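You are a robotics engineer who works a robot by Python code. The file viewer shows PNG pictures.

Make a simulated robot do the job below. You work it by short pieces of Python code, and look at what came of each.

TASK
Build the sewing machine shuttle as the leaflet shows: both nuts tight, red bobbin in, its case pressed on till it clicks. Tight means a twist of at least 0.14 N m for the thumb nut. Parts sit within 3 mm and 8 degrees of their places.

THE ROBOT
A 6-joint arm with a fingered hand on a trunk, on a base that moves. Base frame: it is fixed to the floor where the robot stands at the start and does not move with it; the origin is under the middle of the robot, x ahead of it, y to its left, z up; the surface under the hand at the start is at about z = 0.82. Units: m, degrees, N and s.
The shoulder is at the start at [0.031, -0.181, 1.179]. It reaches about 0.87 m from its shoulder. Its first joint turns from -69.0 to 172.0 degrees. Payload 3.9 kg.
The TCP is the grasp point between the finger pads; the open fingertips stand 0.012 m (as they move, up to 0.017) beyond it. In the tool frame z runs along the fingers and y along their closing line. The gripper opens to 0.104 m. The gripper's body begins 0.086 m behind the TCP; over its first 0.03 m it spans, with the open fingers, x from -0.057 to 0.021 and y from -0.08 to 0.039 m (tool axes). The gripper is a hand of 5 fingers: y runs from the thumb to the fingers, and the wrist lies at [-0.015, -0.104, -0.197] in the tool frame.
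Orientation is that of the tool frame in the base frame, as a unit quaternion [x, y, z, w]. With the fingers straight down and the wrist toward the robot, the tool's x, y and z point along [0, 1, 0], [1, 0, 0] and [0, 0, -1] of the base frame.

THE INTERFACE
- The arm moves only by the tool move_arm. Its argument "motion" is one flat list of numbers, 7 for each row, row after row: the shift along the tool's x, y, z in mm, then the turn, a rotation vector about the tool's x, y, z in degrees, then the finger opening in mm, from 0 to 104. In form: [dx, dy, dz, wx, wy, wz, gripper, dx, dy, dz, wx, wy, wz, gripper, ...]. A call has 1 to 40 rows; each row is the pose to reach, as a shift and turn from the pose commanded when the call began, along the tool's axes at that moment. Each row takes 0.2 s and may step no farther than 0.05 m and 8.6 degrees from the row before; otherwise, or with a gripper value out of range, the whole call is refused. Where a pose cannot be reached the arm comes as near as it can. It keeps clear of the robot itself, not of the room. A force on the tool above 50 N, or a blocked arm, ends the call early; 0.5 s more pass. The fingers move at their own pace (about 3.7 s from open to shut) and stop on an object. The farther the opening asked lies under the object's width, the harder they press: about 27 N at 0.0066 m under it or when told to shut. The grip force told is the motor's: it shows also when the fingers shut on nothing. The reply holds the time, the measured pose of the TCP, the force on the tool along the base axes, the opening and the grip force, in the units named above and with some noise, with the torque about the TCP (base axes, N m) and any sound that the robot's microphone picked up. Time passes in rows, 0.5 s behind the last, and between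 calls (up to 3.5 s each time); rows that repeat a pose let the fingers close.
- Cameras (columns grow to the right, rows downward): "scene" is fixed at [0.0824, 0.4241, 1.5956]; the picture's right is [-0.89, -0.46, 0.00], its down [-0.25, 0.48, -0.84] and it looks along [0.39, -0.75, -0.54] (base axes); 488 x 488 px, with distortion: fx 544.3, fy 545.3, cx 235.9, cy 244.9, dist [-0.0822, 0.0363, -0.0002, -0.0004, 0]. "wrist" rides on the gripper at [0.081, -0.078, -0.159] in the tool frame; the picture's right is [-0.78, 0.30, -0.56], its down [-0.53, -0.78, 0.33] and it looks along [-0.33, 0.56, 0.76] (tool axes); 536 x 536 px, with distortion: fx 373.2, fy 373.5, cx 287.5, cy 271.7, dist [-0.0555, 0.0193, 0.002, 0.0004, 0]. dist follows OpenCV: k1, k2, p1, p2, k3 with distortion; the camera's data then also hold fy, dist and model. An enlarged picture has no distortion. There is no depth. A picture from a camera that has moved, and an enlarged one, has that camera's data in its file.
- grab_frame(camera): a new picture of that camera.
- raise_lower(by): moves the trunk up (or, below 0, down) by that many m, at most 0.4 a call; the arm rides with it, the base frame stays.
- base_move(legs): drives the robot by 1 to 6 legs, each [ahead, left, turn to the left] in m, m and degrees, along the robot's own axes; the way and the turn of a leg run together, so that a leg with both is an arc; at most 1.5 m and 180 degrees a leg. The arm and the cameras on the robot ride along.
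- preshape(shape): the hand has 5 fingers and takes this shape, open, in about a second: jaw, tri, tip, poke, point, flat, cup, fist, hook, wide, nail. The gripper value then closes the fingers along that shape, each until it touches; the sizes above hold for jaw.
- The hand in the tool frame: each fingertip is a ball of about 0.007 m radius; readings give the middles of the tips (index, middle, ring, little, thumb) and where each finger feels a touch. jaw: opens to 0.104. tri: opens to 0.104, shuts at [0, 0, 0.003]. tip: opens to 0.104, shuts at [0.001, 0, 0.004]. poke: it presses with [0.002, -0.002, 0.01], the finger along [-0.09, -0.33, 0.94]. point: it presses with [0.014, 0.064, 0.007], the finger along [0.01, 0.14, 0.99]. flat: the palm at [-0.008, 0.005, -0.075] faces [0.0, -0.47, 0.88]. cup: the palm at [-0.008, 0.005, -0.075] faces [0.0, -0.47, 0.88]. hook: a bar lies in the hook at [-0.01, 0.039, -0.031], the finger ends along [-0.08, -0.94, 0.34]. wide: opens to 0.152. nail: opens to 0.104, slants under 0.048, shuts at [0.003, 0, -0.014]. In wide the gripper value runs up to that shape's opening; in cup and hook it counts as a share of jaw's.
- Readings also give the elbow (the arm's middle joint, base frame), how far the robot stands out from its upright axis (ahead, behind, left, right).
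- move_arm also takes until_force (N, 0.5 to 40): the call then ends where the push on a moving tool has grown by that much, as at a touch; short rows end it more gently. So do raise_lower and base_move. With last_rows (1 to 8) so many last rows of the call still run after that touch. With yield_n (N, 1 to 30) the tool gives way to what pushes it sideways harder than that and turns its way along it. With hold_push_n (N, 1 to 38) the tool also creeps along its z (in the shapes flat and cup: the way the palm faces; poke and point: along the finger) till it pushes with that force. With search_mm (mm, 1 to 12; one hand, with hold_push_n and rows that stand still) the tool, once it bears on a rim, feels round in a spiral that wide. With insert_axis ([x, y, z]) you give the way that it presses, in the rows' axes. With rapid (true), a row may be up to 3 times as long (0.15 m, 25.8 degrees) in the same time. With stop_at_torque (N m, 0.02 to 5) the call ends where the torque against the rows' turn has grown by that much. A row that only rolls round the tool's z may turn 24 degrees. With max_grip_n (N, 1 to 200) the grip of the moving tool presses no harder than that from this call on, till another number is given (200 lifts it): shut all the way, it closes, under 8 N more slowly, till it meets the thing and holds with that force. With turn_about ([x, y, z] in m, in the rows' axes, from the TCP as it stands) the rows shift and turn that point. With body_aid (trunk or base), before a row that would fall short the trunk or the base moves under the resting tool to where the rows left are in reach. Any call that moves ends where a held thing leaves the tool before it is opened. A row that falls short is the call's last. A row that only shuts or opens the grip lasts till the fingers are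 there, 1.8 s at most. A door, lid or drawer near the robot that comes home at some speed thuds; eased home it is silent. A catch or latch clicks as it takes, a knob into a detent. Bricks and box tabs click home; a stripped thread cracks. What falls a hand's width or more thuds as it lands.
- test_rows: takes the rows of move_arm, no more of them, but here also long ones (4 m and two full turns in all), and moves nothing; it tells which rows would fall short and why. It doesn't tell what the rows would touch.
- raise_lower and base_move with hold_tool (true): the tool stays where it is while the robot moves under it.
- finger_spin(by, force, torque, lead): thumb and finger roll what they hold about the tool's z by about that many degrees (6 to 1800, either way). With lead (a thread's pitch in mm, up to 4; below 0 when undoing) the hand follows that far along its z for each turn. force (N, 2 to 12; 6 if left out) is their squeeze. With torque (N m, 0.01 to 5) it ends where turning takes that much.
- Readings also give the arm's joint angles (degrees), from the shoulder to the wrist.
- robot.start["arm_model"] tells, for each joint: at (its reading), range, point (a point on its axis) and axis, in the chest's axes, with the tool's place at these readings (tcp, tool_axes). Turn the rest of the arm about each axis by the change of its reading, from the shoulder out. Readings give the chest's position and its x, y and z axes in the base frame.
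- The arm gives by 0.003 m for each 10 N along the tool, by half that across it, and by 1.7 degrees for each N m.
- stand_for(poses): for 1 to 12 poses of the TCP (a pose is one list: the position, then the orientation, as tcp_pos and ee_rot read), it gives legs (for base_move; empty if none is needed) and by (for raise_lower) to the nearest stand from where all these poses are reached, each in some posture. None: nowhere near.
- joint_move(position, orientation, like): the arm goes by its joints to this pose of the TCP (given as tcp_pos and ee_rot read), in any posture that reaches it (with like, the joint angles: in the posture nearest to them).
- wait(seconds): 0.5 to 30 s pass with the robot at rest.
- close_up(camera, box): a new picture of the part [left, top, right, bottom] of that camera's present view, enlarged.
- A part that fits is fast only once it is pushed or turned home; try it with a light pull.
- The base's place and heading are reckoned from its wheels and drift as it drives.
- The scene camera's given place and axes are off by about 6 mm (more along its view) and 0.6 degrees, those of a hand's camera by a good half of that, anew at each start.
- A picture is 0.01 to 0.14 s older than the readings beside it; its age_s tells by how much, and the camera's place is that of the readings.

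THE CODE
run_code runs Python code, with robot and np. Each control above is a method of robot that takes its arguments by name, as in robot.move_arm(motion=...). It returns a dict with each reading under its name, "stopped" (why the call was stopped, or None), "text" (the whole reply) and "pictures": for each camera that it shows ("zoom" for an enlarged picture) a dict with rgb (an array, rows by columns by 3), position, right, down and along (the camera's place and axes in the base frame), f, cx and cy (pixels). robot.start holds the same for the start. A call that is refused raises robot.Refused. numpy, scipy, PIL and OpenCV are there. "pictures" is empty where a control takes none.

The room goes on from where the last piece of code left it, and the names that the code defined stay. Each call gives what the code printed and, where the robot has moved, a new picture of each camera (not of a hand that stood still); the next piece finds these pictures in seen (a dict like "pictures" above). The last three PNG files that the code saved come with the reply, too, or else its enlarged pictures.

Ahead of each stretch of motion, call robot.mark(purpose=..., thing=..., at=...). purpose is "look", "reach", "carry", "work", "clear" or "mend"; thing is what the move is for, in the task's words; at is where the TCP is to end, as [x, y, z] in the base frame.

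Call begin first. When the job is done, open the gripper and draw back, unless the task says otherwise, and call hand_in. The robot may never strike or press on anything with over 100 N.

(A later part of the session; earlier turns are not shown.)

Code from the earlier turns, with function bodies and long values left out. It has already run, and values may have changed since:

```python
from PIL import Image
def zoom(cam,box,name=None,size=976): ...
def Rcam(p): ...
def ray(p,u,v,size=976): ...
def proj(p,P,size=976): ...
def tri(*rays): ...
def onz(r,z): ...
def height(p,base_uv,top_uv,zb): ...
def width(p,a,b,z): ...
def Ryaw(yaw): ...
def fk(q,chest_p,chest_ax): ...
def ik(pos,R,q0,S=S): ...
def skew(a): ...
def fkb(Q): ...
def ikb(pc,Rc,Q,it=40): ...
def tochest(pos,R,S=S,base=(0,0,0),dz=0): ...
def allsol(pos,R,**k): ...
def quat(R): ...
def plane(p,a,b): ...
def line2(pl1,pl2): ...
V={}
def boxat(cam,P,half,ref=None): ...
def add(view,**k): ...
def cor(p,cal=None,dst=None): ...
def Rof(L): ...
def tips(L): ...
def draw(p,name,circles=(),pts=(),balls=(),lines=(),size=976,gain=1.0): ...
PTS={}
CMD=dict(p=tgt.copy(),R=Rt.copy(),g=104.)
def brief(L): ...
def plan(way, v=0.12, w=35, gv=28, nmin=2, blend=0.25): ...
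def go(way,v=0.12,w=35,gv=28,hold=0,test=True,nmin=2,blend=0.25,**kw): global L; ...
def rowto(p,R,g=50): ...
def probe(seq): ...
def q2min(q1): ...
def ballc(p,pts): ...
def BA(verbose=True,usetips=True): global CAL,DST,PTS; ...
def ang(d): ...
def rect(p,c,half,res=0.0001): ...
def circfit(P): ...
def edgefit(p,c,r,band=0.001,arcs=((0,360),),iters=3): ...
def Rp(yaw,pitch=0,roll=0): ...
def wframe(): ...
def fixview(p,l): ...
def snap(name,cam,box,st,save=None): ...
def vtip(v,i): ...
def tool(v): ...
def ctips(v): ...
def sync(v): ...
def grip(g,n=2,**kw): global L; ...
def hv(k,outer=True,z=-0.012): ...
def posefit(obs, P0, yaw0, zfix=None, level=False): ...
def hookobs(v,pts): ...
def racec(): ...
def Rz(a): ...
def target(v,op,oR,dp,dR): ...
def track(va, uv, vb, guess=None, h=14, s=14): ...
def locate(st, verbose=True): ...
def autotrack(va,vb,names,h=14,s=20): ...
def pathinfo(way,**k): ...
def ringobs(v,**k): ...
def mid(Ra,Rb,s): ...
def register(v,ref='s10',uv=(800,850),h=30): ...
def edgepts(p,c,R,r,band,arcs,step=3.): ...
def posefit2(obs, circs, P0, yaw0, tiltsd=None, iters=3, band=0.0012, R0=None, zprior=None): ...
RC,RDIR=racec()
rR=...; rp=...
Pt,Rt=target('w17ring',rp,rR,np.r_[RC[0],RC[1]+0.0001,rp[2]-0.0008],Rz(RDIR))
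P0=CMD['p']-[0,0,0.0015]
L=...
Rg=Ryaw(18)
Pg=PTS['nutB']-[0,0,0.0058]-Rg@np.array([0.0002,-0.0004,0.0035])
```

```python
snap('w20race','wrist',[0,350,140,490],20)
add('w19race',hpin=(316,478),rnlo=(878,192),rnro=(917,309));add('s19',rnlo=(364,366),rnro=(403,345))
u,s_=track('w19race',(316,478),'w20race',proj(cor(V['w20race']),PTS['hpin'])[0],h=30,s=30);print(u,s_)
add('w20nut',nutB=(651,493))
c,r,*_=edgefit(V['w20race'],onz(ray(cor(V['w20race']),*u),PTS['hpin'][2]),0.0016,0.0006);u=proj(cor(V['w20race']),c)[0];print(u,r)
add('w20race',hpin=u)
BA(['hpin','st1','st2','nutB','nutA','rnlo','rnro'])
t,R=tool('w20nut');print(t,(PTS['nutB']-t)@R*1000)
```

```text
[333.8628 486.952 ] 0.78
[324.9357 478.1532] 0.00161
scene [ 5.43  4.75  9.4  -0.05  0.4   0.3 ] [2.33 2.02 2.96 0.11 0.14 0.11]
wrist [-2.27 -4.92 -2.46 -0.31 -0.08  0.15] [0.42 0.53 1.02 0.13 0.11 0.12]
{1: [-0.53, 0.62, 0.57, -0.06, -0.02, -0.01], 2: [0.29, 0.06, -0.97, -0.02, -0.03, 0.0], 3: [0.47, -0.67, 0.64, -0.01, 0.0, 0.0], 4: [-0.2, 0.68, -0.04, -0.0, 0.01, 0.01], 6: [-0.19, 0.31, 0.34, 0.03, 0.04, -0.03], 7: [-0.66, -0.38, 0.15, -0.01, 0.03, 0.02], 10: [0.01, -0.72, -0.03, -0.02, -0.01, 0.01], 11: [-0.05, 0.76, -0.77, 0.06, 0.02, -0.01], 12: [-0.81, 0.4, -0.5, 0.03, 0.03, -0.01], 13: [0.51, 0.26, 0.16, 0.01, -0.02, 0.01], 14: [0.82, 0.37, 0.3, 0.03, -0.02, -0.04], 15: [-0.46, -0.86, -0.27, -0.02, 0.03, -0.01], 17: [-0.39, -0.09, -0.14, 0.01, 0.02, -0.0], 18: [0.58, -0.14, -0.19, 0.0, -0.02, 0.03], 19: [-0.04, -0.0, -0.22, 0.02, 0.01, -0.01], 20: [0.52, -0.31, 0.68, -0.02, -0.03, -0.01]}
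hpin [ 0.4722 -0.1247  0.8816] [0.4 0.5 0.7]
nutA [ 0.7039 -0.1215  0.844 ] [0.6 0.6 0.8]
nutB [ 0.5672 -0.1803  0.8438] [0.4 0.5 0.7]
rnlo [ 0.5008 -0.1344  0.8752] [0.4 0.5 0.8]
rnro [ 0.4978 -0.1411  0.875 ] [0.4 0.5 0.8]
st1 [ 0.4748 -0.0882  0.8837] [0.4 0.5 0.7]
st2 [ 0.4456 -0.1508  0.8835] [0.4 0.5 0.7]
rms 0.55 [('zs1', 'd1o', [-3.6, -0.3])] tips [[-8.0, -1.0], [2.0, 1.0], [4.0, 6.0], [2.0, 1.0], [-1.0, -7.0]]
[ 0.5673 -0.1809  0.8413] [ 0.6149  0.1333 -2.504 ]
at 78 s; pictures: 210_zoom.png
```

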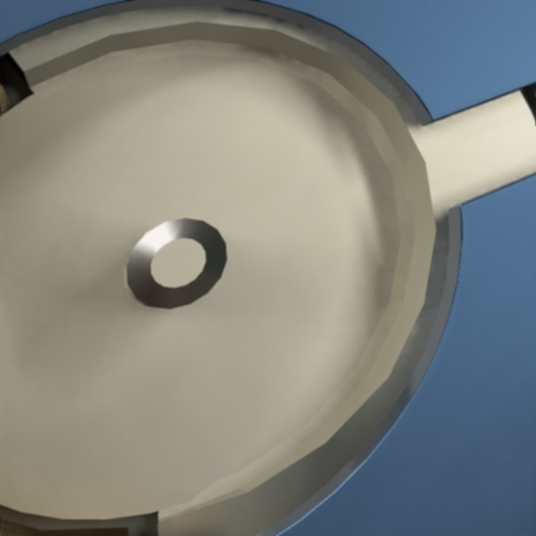

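```python
sync('w20nut')
grip(0,4,max_grip_n=6)
def touching(): 
    t=[l for l in L['text'].split('\n') if l.startswith('touch')]
    return bool(t) and t[0].count('[')>=3 and L['gripper_force']>3
if touching():
    snap('w21nut','wrist',[235,298,335,398],21,'c.png')
    P0=CMD['p'].copy();Pt=PTS['st2']+[0,0,0.0155+0.003]+(P0-PTS['nutB'])
    robot.mark(purpose='carry',thing='thumb nut',at=(Pt-[0,0,0.004]).tolist())
    P1=P0*.75+Pt*.25;P1[2]=0.905
    if go([(P0+[0,0,0.03],None,None,0.05),(P1,None,None),(Pt+[0,0,0.007],None,None),(Pt,None,None,0.012)],v=0.09):
        snap('w22nut','wrist',[235,298,335,398],22,'a.png');snap('s22','scene',[150,335,235,420],22,'b.png')
        snap('w22race','wrist',[100,190,330,420],22,'c.png')
```

```text
tcp [0.5661, -0.1804, 0.8403] yaw 18.0 tilt [-0.3  0.2] | cmd [ 0.5673 -0.1809  0.8413] | tips [-0.0001, 0.0167, 0.0036] [-0.0003, -0.0157, 0.0034]
    t: 79.8 | wrist_force: [-0.1, 0.2, -0.4] | mean force: [0.2, 0.03, 0.07] | torque: [-0.01, 0.02, 0.02] | grip_width: 0.0196 | gripper_force: 5.6 | touch: [[-0.0002, 0.0114, 0.0033], -, -, -, [0.0002, -0.0094, 0.0027]] | joint angles: [18.2, 19.9, 0.0, 82.4, 32.6, -66.3, -22.0] | joints allow a turn about the tool's z of: [140.0, -60.0]
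tcp [0.4442, -0.1515, 0.8993] yaw 18.0 tilt [-0.2  0.1] | cmd [ 0.4457 -0.1514  0.8995] | tips [-0.0003, 0.0171, 0.0036] [0.0009, -0.0134, 0.0027]
    t: 83.3 | wrist_force: [0.0, 0.3, -0.1] | torque: [-0.01, 0.01, 0.02] | grip_width: 0.0182 | gripper_force: 6.0 | touch: [[-0.0001, 0.0122, 0.0039], -, -, -, [-0.0006, -0.0091, 0.003]] | joint angles: [-6.0, 30.7, 0.0, 119.2, 34.1, -71.9, -2.6] | joints allow a turn about the tool's z of: [80.0, -80.0]
at 83 s; pictures: scene, wrist, a.png, b.png, c.png
```

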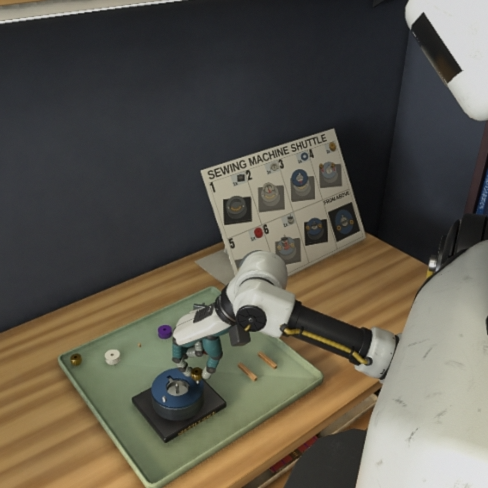

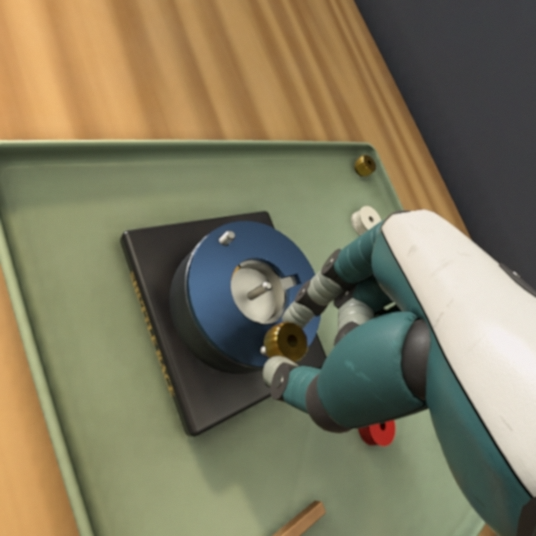

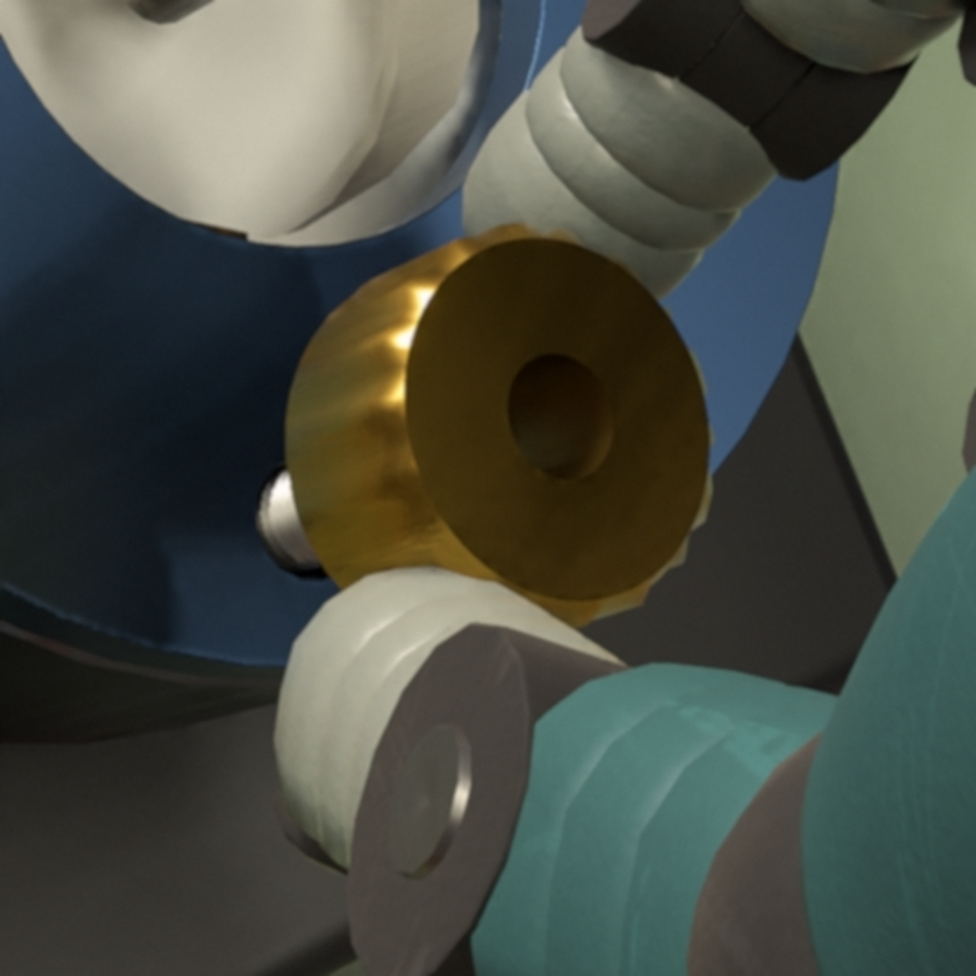

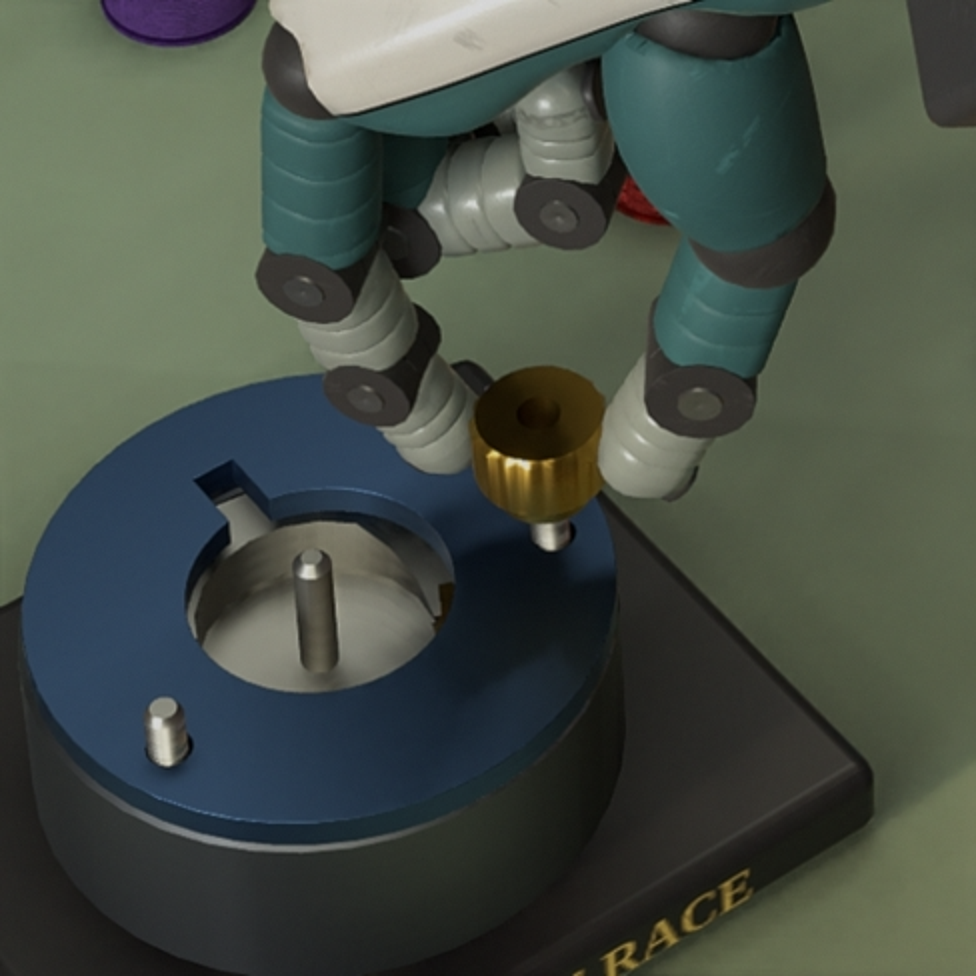

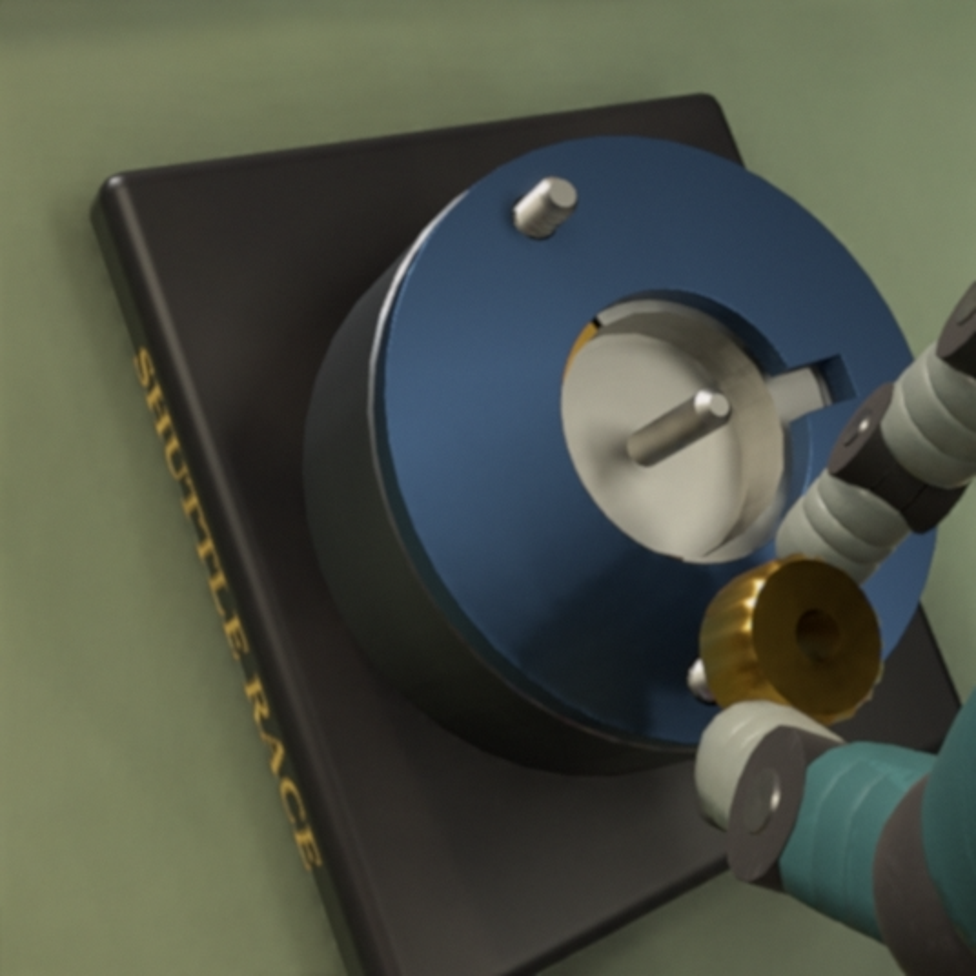

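```python
add('w22race',st1=(562,193),hpin=(718,405),rnlo=(839,353),rnro=(858,399));locate(22)
register('s22','s19',(337,600),h=16)
rn=edgefit(V['w20nut'],PTS['nutB'],0.0099,0.0006);rh=edgefit(V['w20nut'],PTS['nutB'],0.0033,0.0006);print(rn,rh)
RN=rn[1];RH=rh[1]
Z0=np.zeros(3)
ob=[('w22nut',Z0,np.array((561,416.))),('s22',Z0,np.array((538.5,411.5)))]
npos,nR,_=posefit2(ob,[('w22nut',0,RN,((0,360),)),('s22',0,RN,((60,200),))],PTS['st2']+[0,0,.0185],0,band=0.0006,iters=1,tiltsd=0.1)
npos,nR,_=posefit2(ob,[('w22nut',0,RN,((0,360),)),('s22',0,RN,((60,200),))],tri(*[ray(cor(V[o[0]]),*o[2]) for o in ob])[0],0,band=0.0005)
print(tri(*[ray(cor(V[o[0]]),*o[2]) for o in ob]))
nb=npos+nR@[0,0,-0.0155];print('bottom-stud',(nb-PTS['st2'])*1000)
t,R=tool('w22nut');print(t,(npos-t)@R*1000)
draw(V['w22nut'],'a.png',circles=[(npos,RN),(npos,RH),(PTS['st2']-[0,0,.0085],.003),(npos+nR@[0,0,-.0118],.0105)]);draw(V['s22'],'b.png',circles=[(npos,RN),(nb,0.008),(PTS['st2']-[0,0,.0085],.003)])
```

```text
station 22 [ 0.73  0.08 -0.79  0.01 -0.    0.02] res [ 0.1  0.4  0.3  0.2  0.5  0.8 -1.1 -1.9]
register s22 [2.7 1.8] 0.99
(array([ 0.5672, -0.1803,  0.8438]), np.float64(0.00967), 0.03, 114) (array([ 0.5672, -0.1802,  0.8438]), np.float64(0.00331), 0.029, 120)
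pos [ 0.4453 -0.1501  0.9024] tilt [ 0. -0.] yaw -0.1 med 0.52 sd [ 0.17  0.15  0.25  0.1   0.1  99.99] pt res [ 4.5  9.3  5.5 -3.3]
pos [ 0.4463 -0.1501  0.901 ] tilt [-1.3  0.4] yaw 0.0 med 0.06 sd [  0.12   0.09   0.19   0.51   0.42 100.  ] pt res [-0.5  0.2 -0.   1. ]
(array([ 0.4462, -0.15  ,  0.9013]), [np.float64(0.04), np.float64(0.04)])
bottom-stud [0.5792 0.3638 2.0668]
[ 0.4446 -0.1513  0.8987] [ 0.7032  2.01   -2.3447]
at 83 s; pictures: a.png, b.png
```

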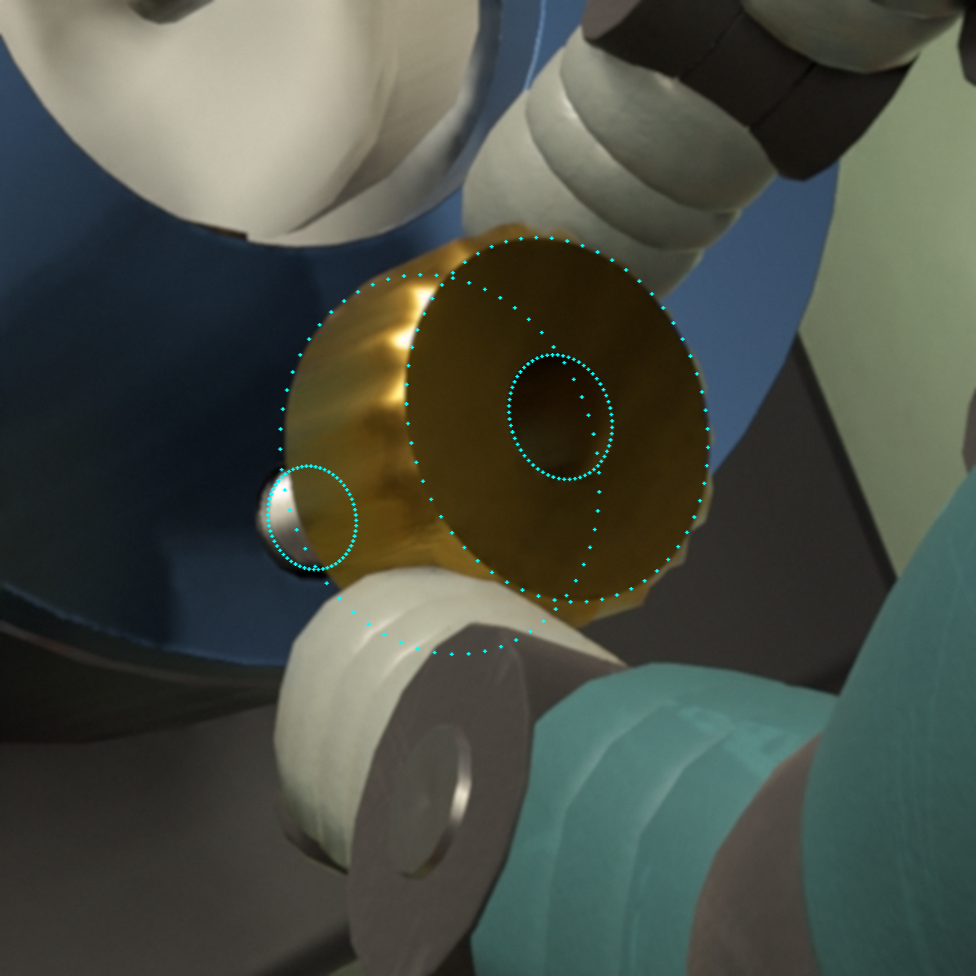

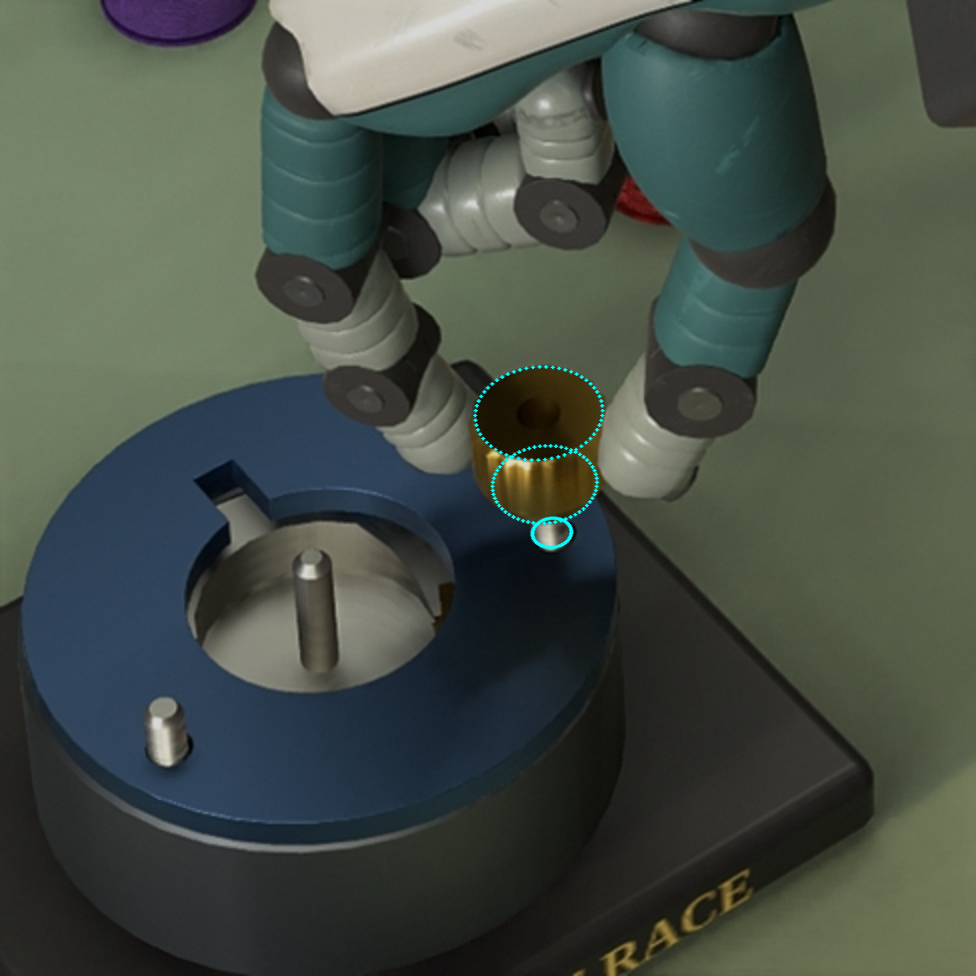

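```python
sync('w22nut');P0=CMD['p']+[-0.0006,-0.0002,0]
go([(P0-[0,0,0.001],None,None,0.004),(P0-[0,0,0.010],None,None,0.006)],until_force=2.5,hold=2)
def nutview(st,prev,stud,sbox):
    w='w%dnut'%st;s='s%d'%st;r='w%drace'%st
    snap(w,'wrist',[235,298,335,398],st,'a.png');snap(s,'scene',sbox,st,'b.png');snap(r,'wrist',[100,190,330,420] if stud=='st2' else [200,250,430,480],st)
    return w,s,r
def nutfit(w,s,uw,us,stud):
    ob=[(w,Z0,np.array(uw,float)),(s,Z0,np.array(us,float))]
    X,e=tri(*[ray(cor(V[o[0]]),*o[2]) for o in ob])
    npos,nR,_=posefit2(ob,[(w,0,RN,((0,360),)),(s,0,RN,((60,200),))],X,0,band=0.0005)
    t,R=tool(w)
    print('top-stud',((npos-PTS[stud])*1000).round(2),'bottom-stud',((npos+nR@[0,0,-0.0155]-PTS[stud])*1000).round(2),'in tool',((npos-t)@R*1000).round(2),'tcp',t,e)
    return npos,nR
w,s,r=nutview(23,22,'st2',[150,335,235,420]);register(s,'s19',(337,600),h=16);autotrack('w22race',r,['st1','hpin','rnlo'],h=9)
uw=track('w22nut',(561,416),w,h=50,s=20);us=track('s22',(538.5,411.5),s,(540,430),h=20,s=20);print(uw,us)
npos,nR=nutfit(w,s,uw[0],us[0],'st2')
```

```text
STOPPED: stopped in row 9: the force on the tool changed by as much as was asked; the commanded pose now lies on the row's line, as far along as the tool got
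tcp [0.4439, -0.1522, 0.893] yaw 18.0 tilt [-0.2  0.3] | cmd [ 0.4439 -0.1522  0.893 ] | tips [-0.0003, 0.0171, 0.0036] [0.0001, -0.0152, 0.003]
    t: 85.7 | wrist_force: [-0.3, -0.4, 0.1] | torque: [0.05, -0.02, -0.01] | grip_width: 0.0175 | gripper_force: 5.9 | touch: [[0.0002, 0.0119, 0.0042], -, -, -, [-0.0005, -0.0096, 0.0032]] | joint angles: [-6.3, 30.2, 0.0, 118.4, 33.8, -71.1, -3.2] | joints allow a turn about the tool's z of: [80.0, -80.0] | stopped in row 9: the force on the tool changed by as much as was asked; the commanded pose now lies on the row's line, as far along as the tool got
register s23 [2.7 1.8] 0.99
station 23 [-0.04  0.58  0.16 -0.   -0.    0.  ] res [-0.4  0.2 -0.1 -0.6  0.4  0.3]
(array([568.9153, 423.1228]), 0.86) (array([546.1143, 435.4484]), 0.88)
pos [ 0.446  -0.151   0.8952] tilt [-0.3 -0.3] yaw -0.4 med 0.10 sd [  0.13   0.09   0.2    0.51   0.43 100.  ] pt res [-1.  -0.2 -1.1  1.3]
top-stud [ 0.32 -0.19 11.75] bottom-stud [ 0.4  -0.26 -3.75] in tool [-0.    2.04 -2.06] tcp [ 0.444  -0.1516  0.8932] [np.float64(0.01), np.float64(0.01)]
at 86 s; pictures: scene, wrist, a.png, b.png
```

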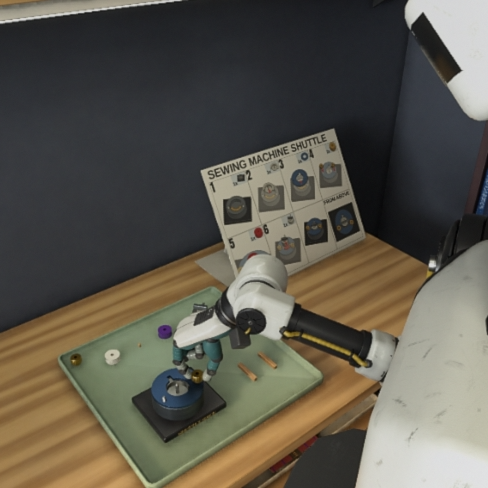

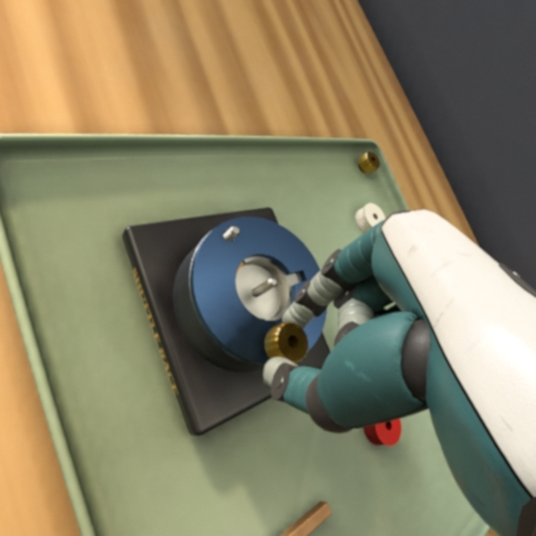

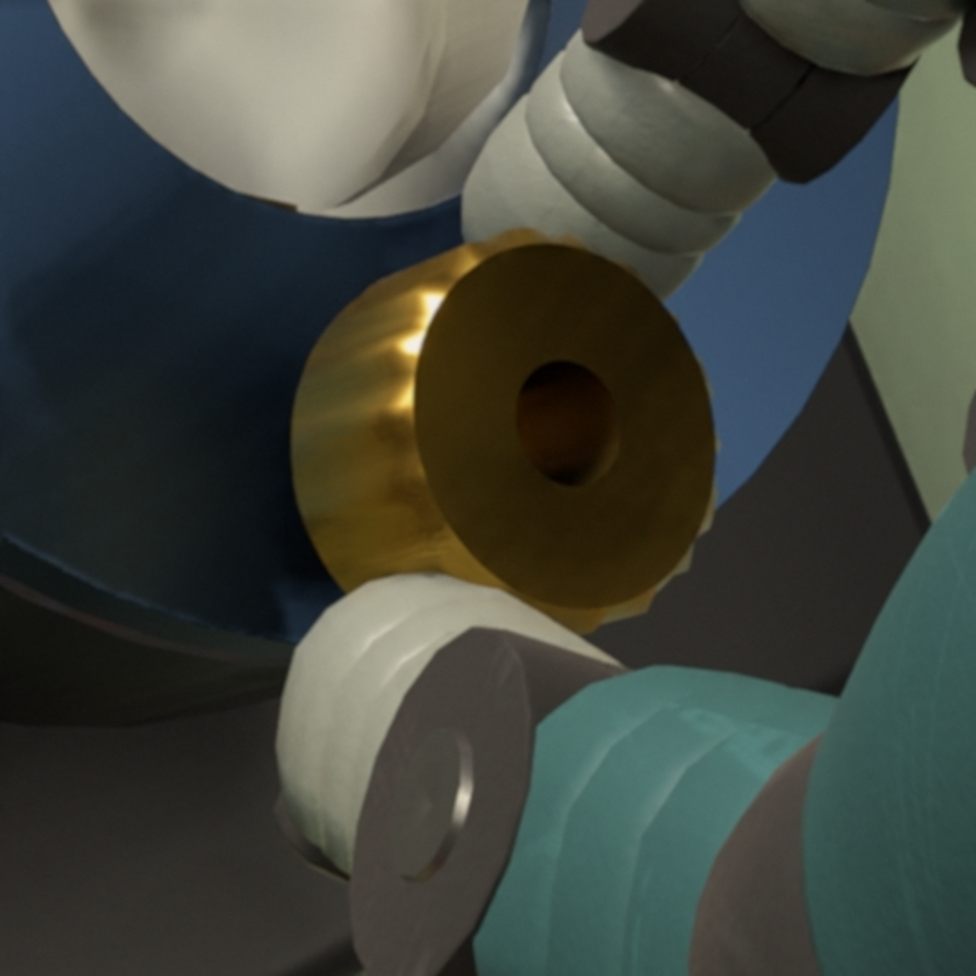

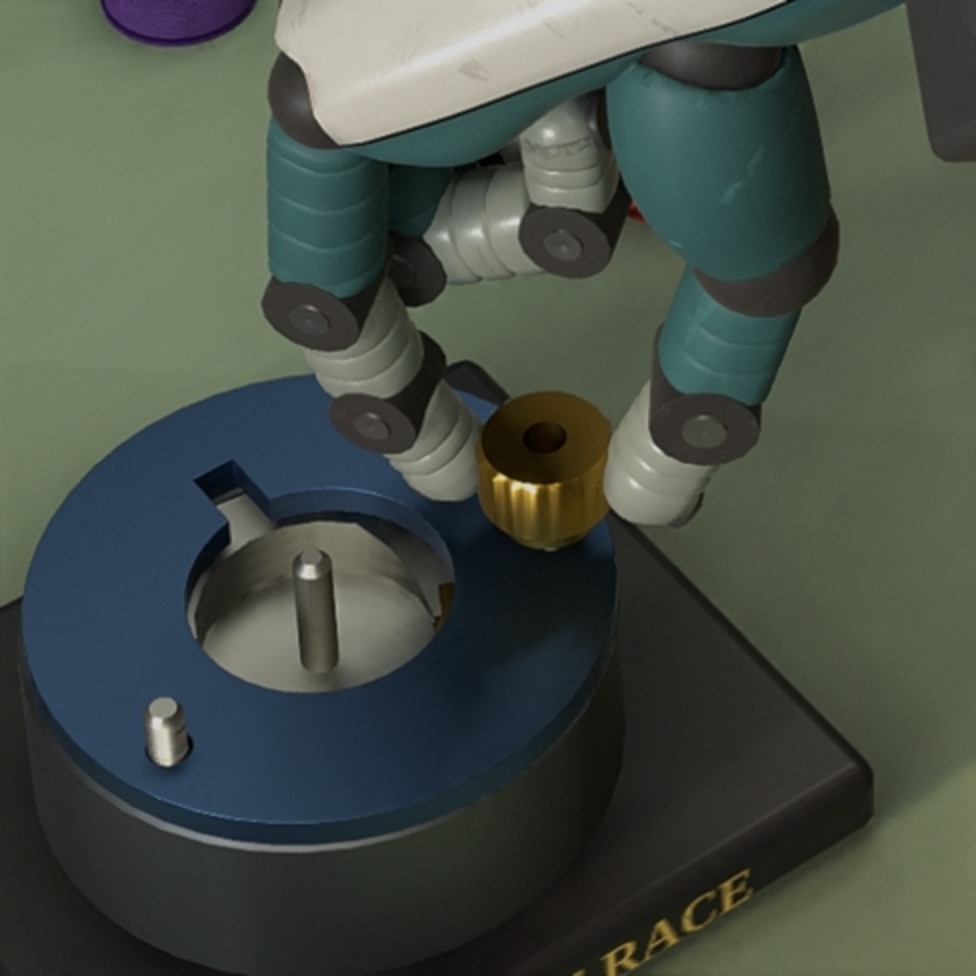

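```python
robot.mark(purpose='work',thing='thumb nut',at=[0.444,-0.1516,0.8885])
L=robot.finger_spin(by=720,force=6,torque=0.18,lead=1.25)
print(L['text'])
w,s,r=nutview(24,23,'st2',[150,335,235,420]);register(s,'s19',(337,600),h=16);autotrack('w22race',r,['st1','hpin','rnlo'],h=9)
uw=track('w22nut',(561,416),w,h=50,s=40);us=track('s22',(538.5,411.5),s,(546,445),h=20,s=20);print(uw,us)
npos,nR=nutfit(w,s,uw[0],us[0],'st2')
```

```text
t: 119.7
tcp_pos: [0.4444, -0.1509, 0.8902]
ee_rot: [0.588, 0.809, 0.001, -0.003]
wrist_force: [-0.5, 0.5, -0.6]
torque: [0.0, 0.0, -0.02]
grip_width: 0.0233
gripper_force: 0.0
shape: tip
fingertips: [[0.0069, 0.0185, 0.0038], [-0.0086, -0.0017, -0.0508], [-0.0248, -0.0063, -0.0587], [-0.0359, -0.0074, -0.0649], [-0.0079, -0.0179, 0.0037]]
joint angles: [-6.2, 29.8, 0.0, 118.1, 33.6, -71.0, -3.6]
elbow: [0.0447, -0.1933, 1.0239]
trunk travel left (down, up): [-0.415, 0.042]
robot x, y, heading: [0.032, 0.15, 0.0]
stands out: [0.457, 0.317, 0.297, 0.42]
chest position: [0.0055, 0.1484, 1.3138]
chest axes: [[1.0, 0.0023, -0.0055], [-0.0023, 1.0, 0.003], [0.0055, -0.003, 1.0]]
fingers rolled: 723.0
strokes: 17
register s24 [2.7 2. ] 0.99
lost rnlo 0.48
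station 24 [-0.34 -0.69  0.17 -0.01  0.   -0.  ] res [-0.4  0.1  0.4  0. ]
(array([567.9545, 430.9457]), 0.67) (array([543.4244, 446.4519]), 0.76)
pos [ 0.4459 -0.1508  0.8926] tilt [ 0.3 -0.6] yaw -0.1 med 0.11 sd [ 0.13  0.09  0.2   0.51  0.44 99.99] pt res [-0.4  0.1  1.7  3.5]
top-stud [0.31 0.   9.16] bottom-stud [ 0.47  0.08 -6.34] in tool [-0.02  1.52 -2.26] tcp [ 0.4445 -0.1512  0.8904] [np.float64(0.28), np.float64(0.28)]
at 120 s; pictures: scene, wrist, a.png, b.png
```

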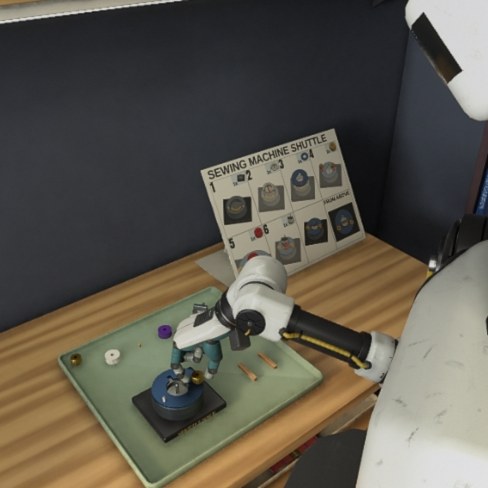

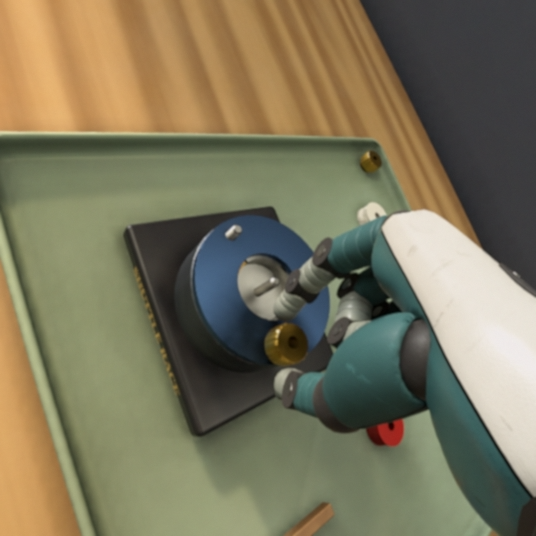

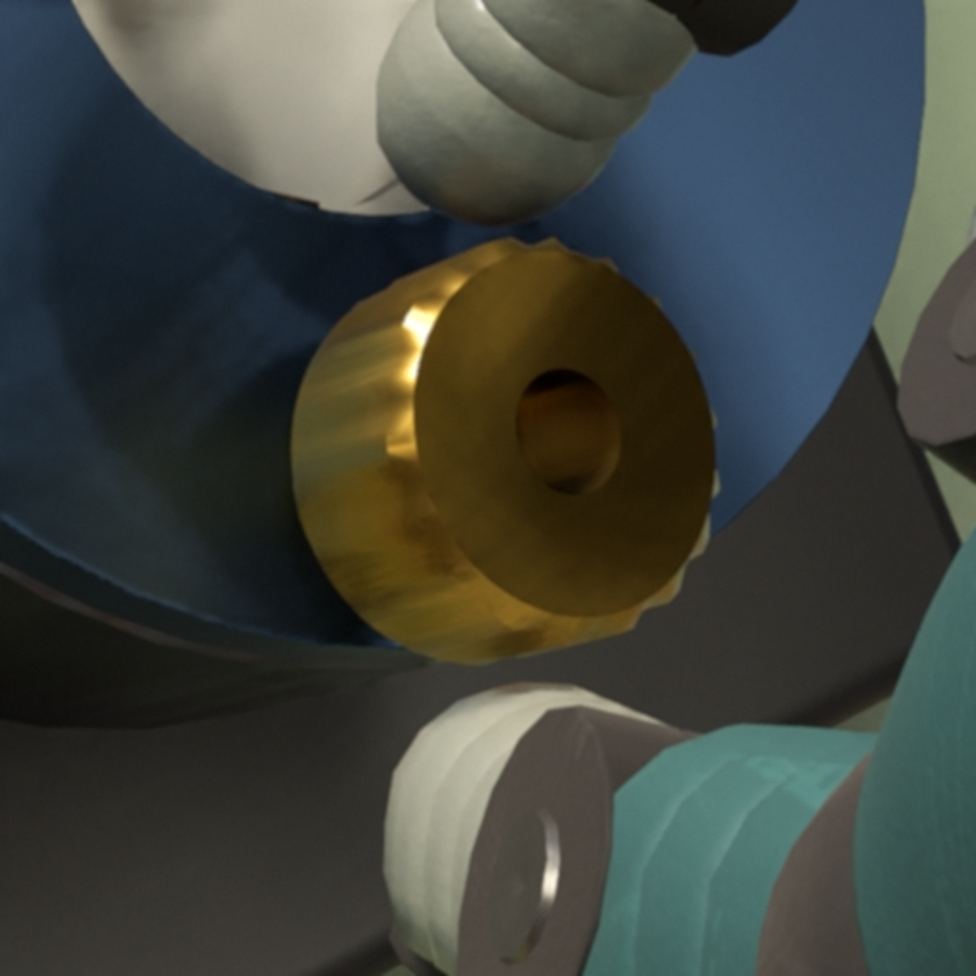

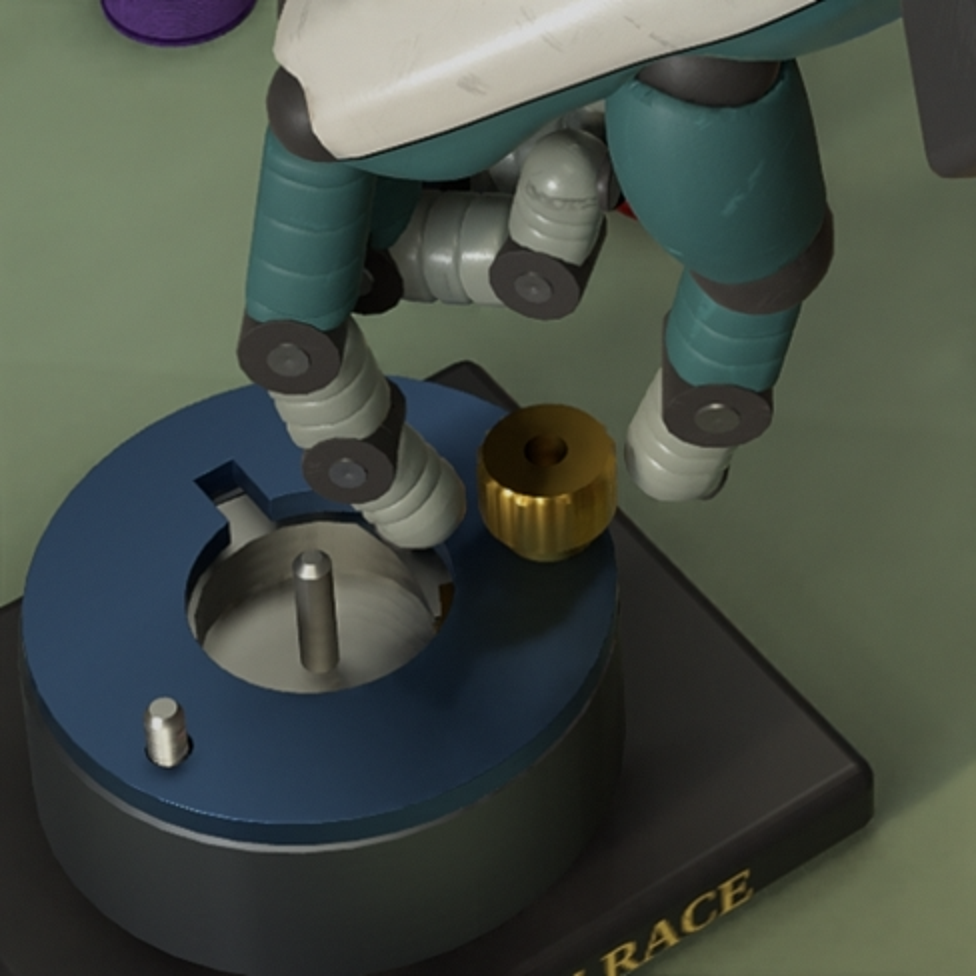

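```python
L=robot.finger_spin(by=900,force=8,torque=0.18,lead=1.25)
print(L['text'])
w,s,r=nutview(25,24,'st2',[150,335,235,420]);register(s,'s19',(337,600),h=16)
```

```text
t: 181.4
tcp_pos: [0.4412, -0.151, 0.8861]
ee_rot: [0.691, 0.722, 0.002, -0.001]
wrist_force: [-0.3, 1.5, 4.0]
mean force: [0.29, 1.52, 4.01]
torque: [0.0, -0.08, 0.03]
grip_width: 0.0242
gripper_force: 0.0
shape: tip
fingertips: [[0.0018, 0.0184, 0.0024], [-0.0079, -0.0019, -0.0578], [-0.0248, -0.0034, -0.0664], [-0.0359, -0.0056, -0.07], [-0.0032, -0.0144, 0.003]]
touch: [[0.0029, 0.0173, 0.0086], -, -, -, -]
joint angles: [-7.3, 22.2, 0.0, 119.0, 17.9, -72.5, 8.7]
elbow: [0.0352, -0.1577, 1.0073]
trunk travel left (down, up): [-0.415, 0.042]
robot x, y, heading: [0.032, 0.15, 0.0]
stands out: [0.453, 0.317, 0.297, 0.375]
chest position: [0.0046, 0.1485, 1.3126]
chest axes: [[1.0, 0.0023, -0.0051], [-0.0023, 1.0, 0.0023], [0.0051, -0.0023, 1.0]]
fingers rolled: 900.0
strokes: 25
register s25 [9.9 7.2] 0.99
at 181 s; pictures: scene, wrist, a.png, b.png
```

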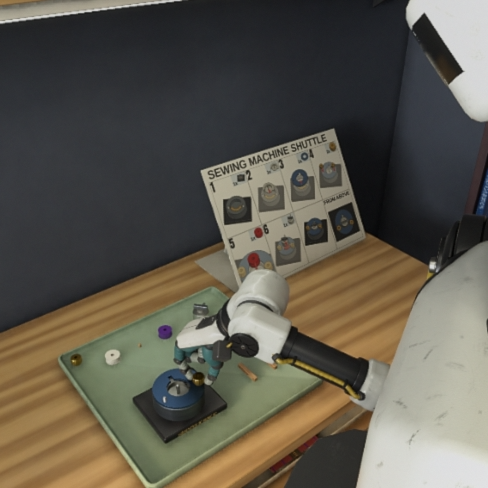

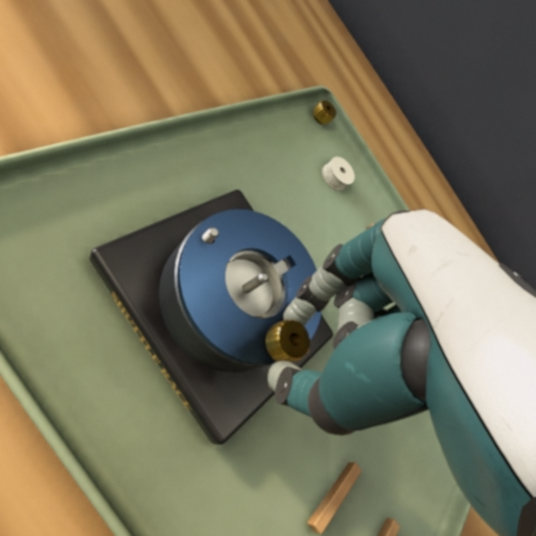

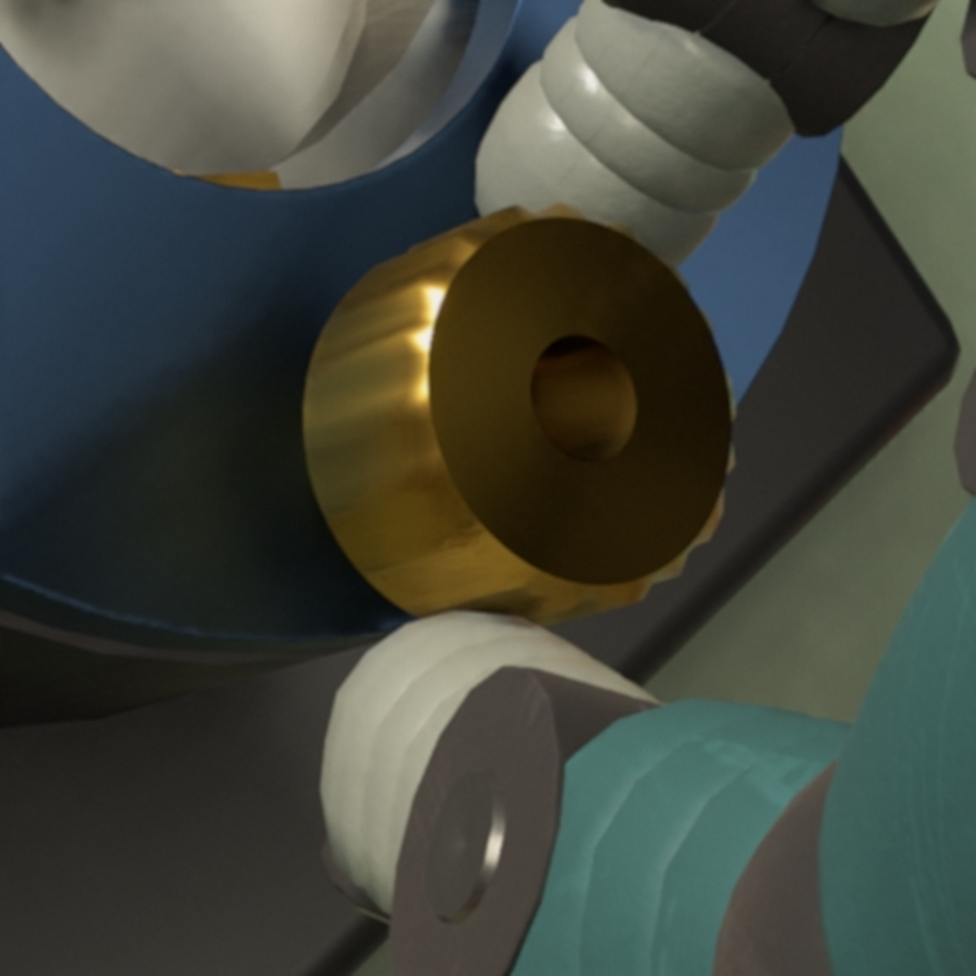

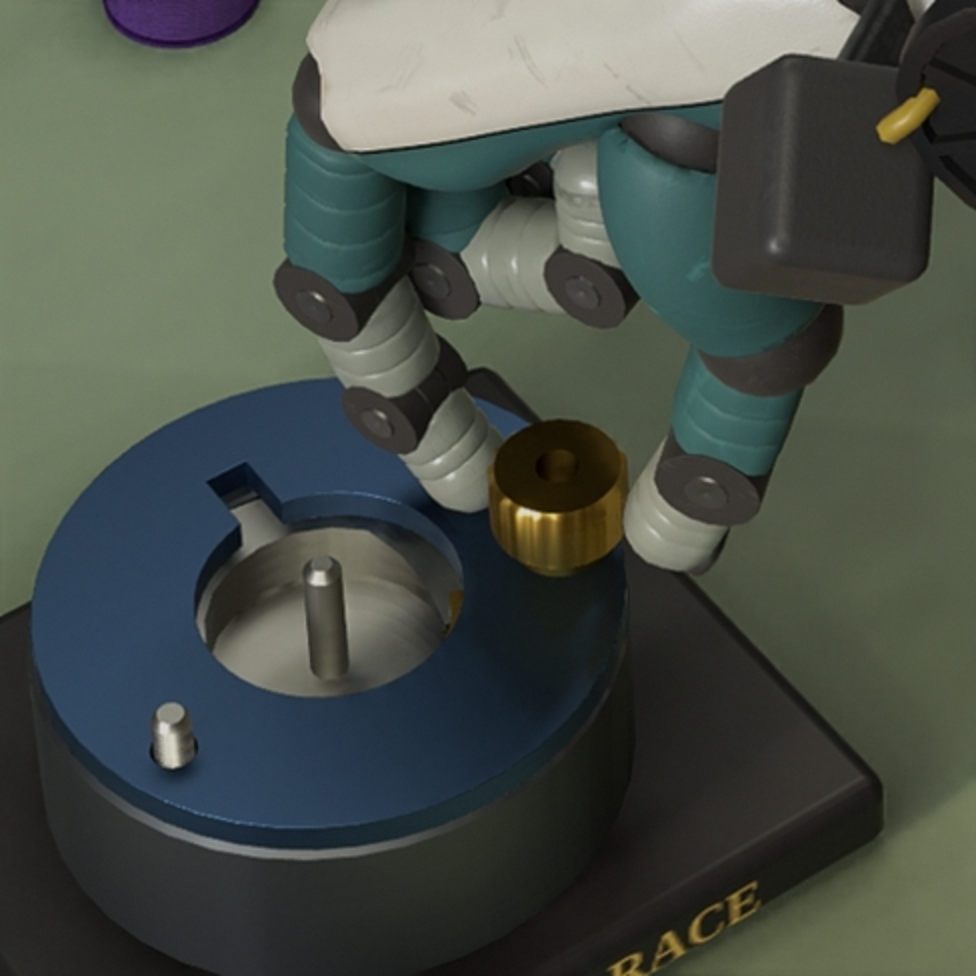

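```python
print({k:v for k,v in L.items() if k in ('stopped','fingers rolled','strokes')})
snap('w25far','wrist',[275,85,395,205],25,'a.png')
Image.fromarray(V['w25race']['rgb']).resize((976,976),Image.BICUBIC).save('b.png')
snap('s25far','scene',[65,320,165,420],25,'c.png')
for uv in [(110,360),(465,333.5),(729,240),(100,290),(300,80),(80,600),(100,800)]: print(uv,track('zs2',uv,'s25far',h=25,s=8))
```

```text
{'stopped': None, 'fingers rolled': 900.0, 'strokes': 25}
(110, 360) (array([112.3867, 362.7739]), 0.98)
(465, 333.5) (array([468.1678, 336.1196]), 0.98)
(729, 240) (array([732.0824, 242.0998]), 0.98)
(100, 290) (array([103.1398, 292.3989]), 0.99)
(300, 80) (array([300.1768,  80.0432]), 0.99)
(80, 600) (array([ 81.846 , 602.1138]), 1.0)
(100, 800) (array([100.1274, 800.0683]), 0.99)
at 181 s; pictures: a.png, b.png, c.png
```

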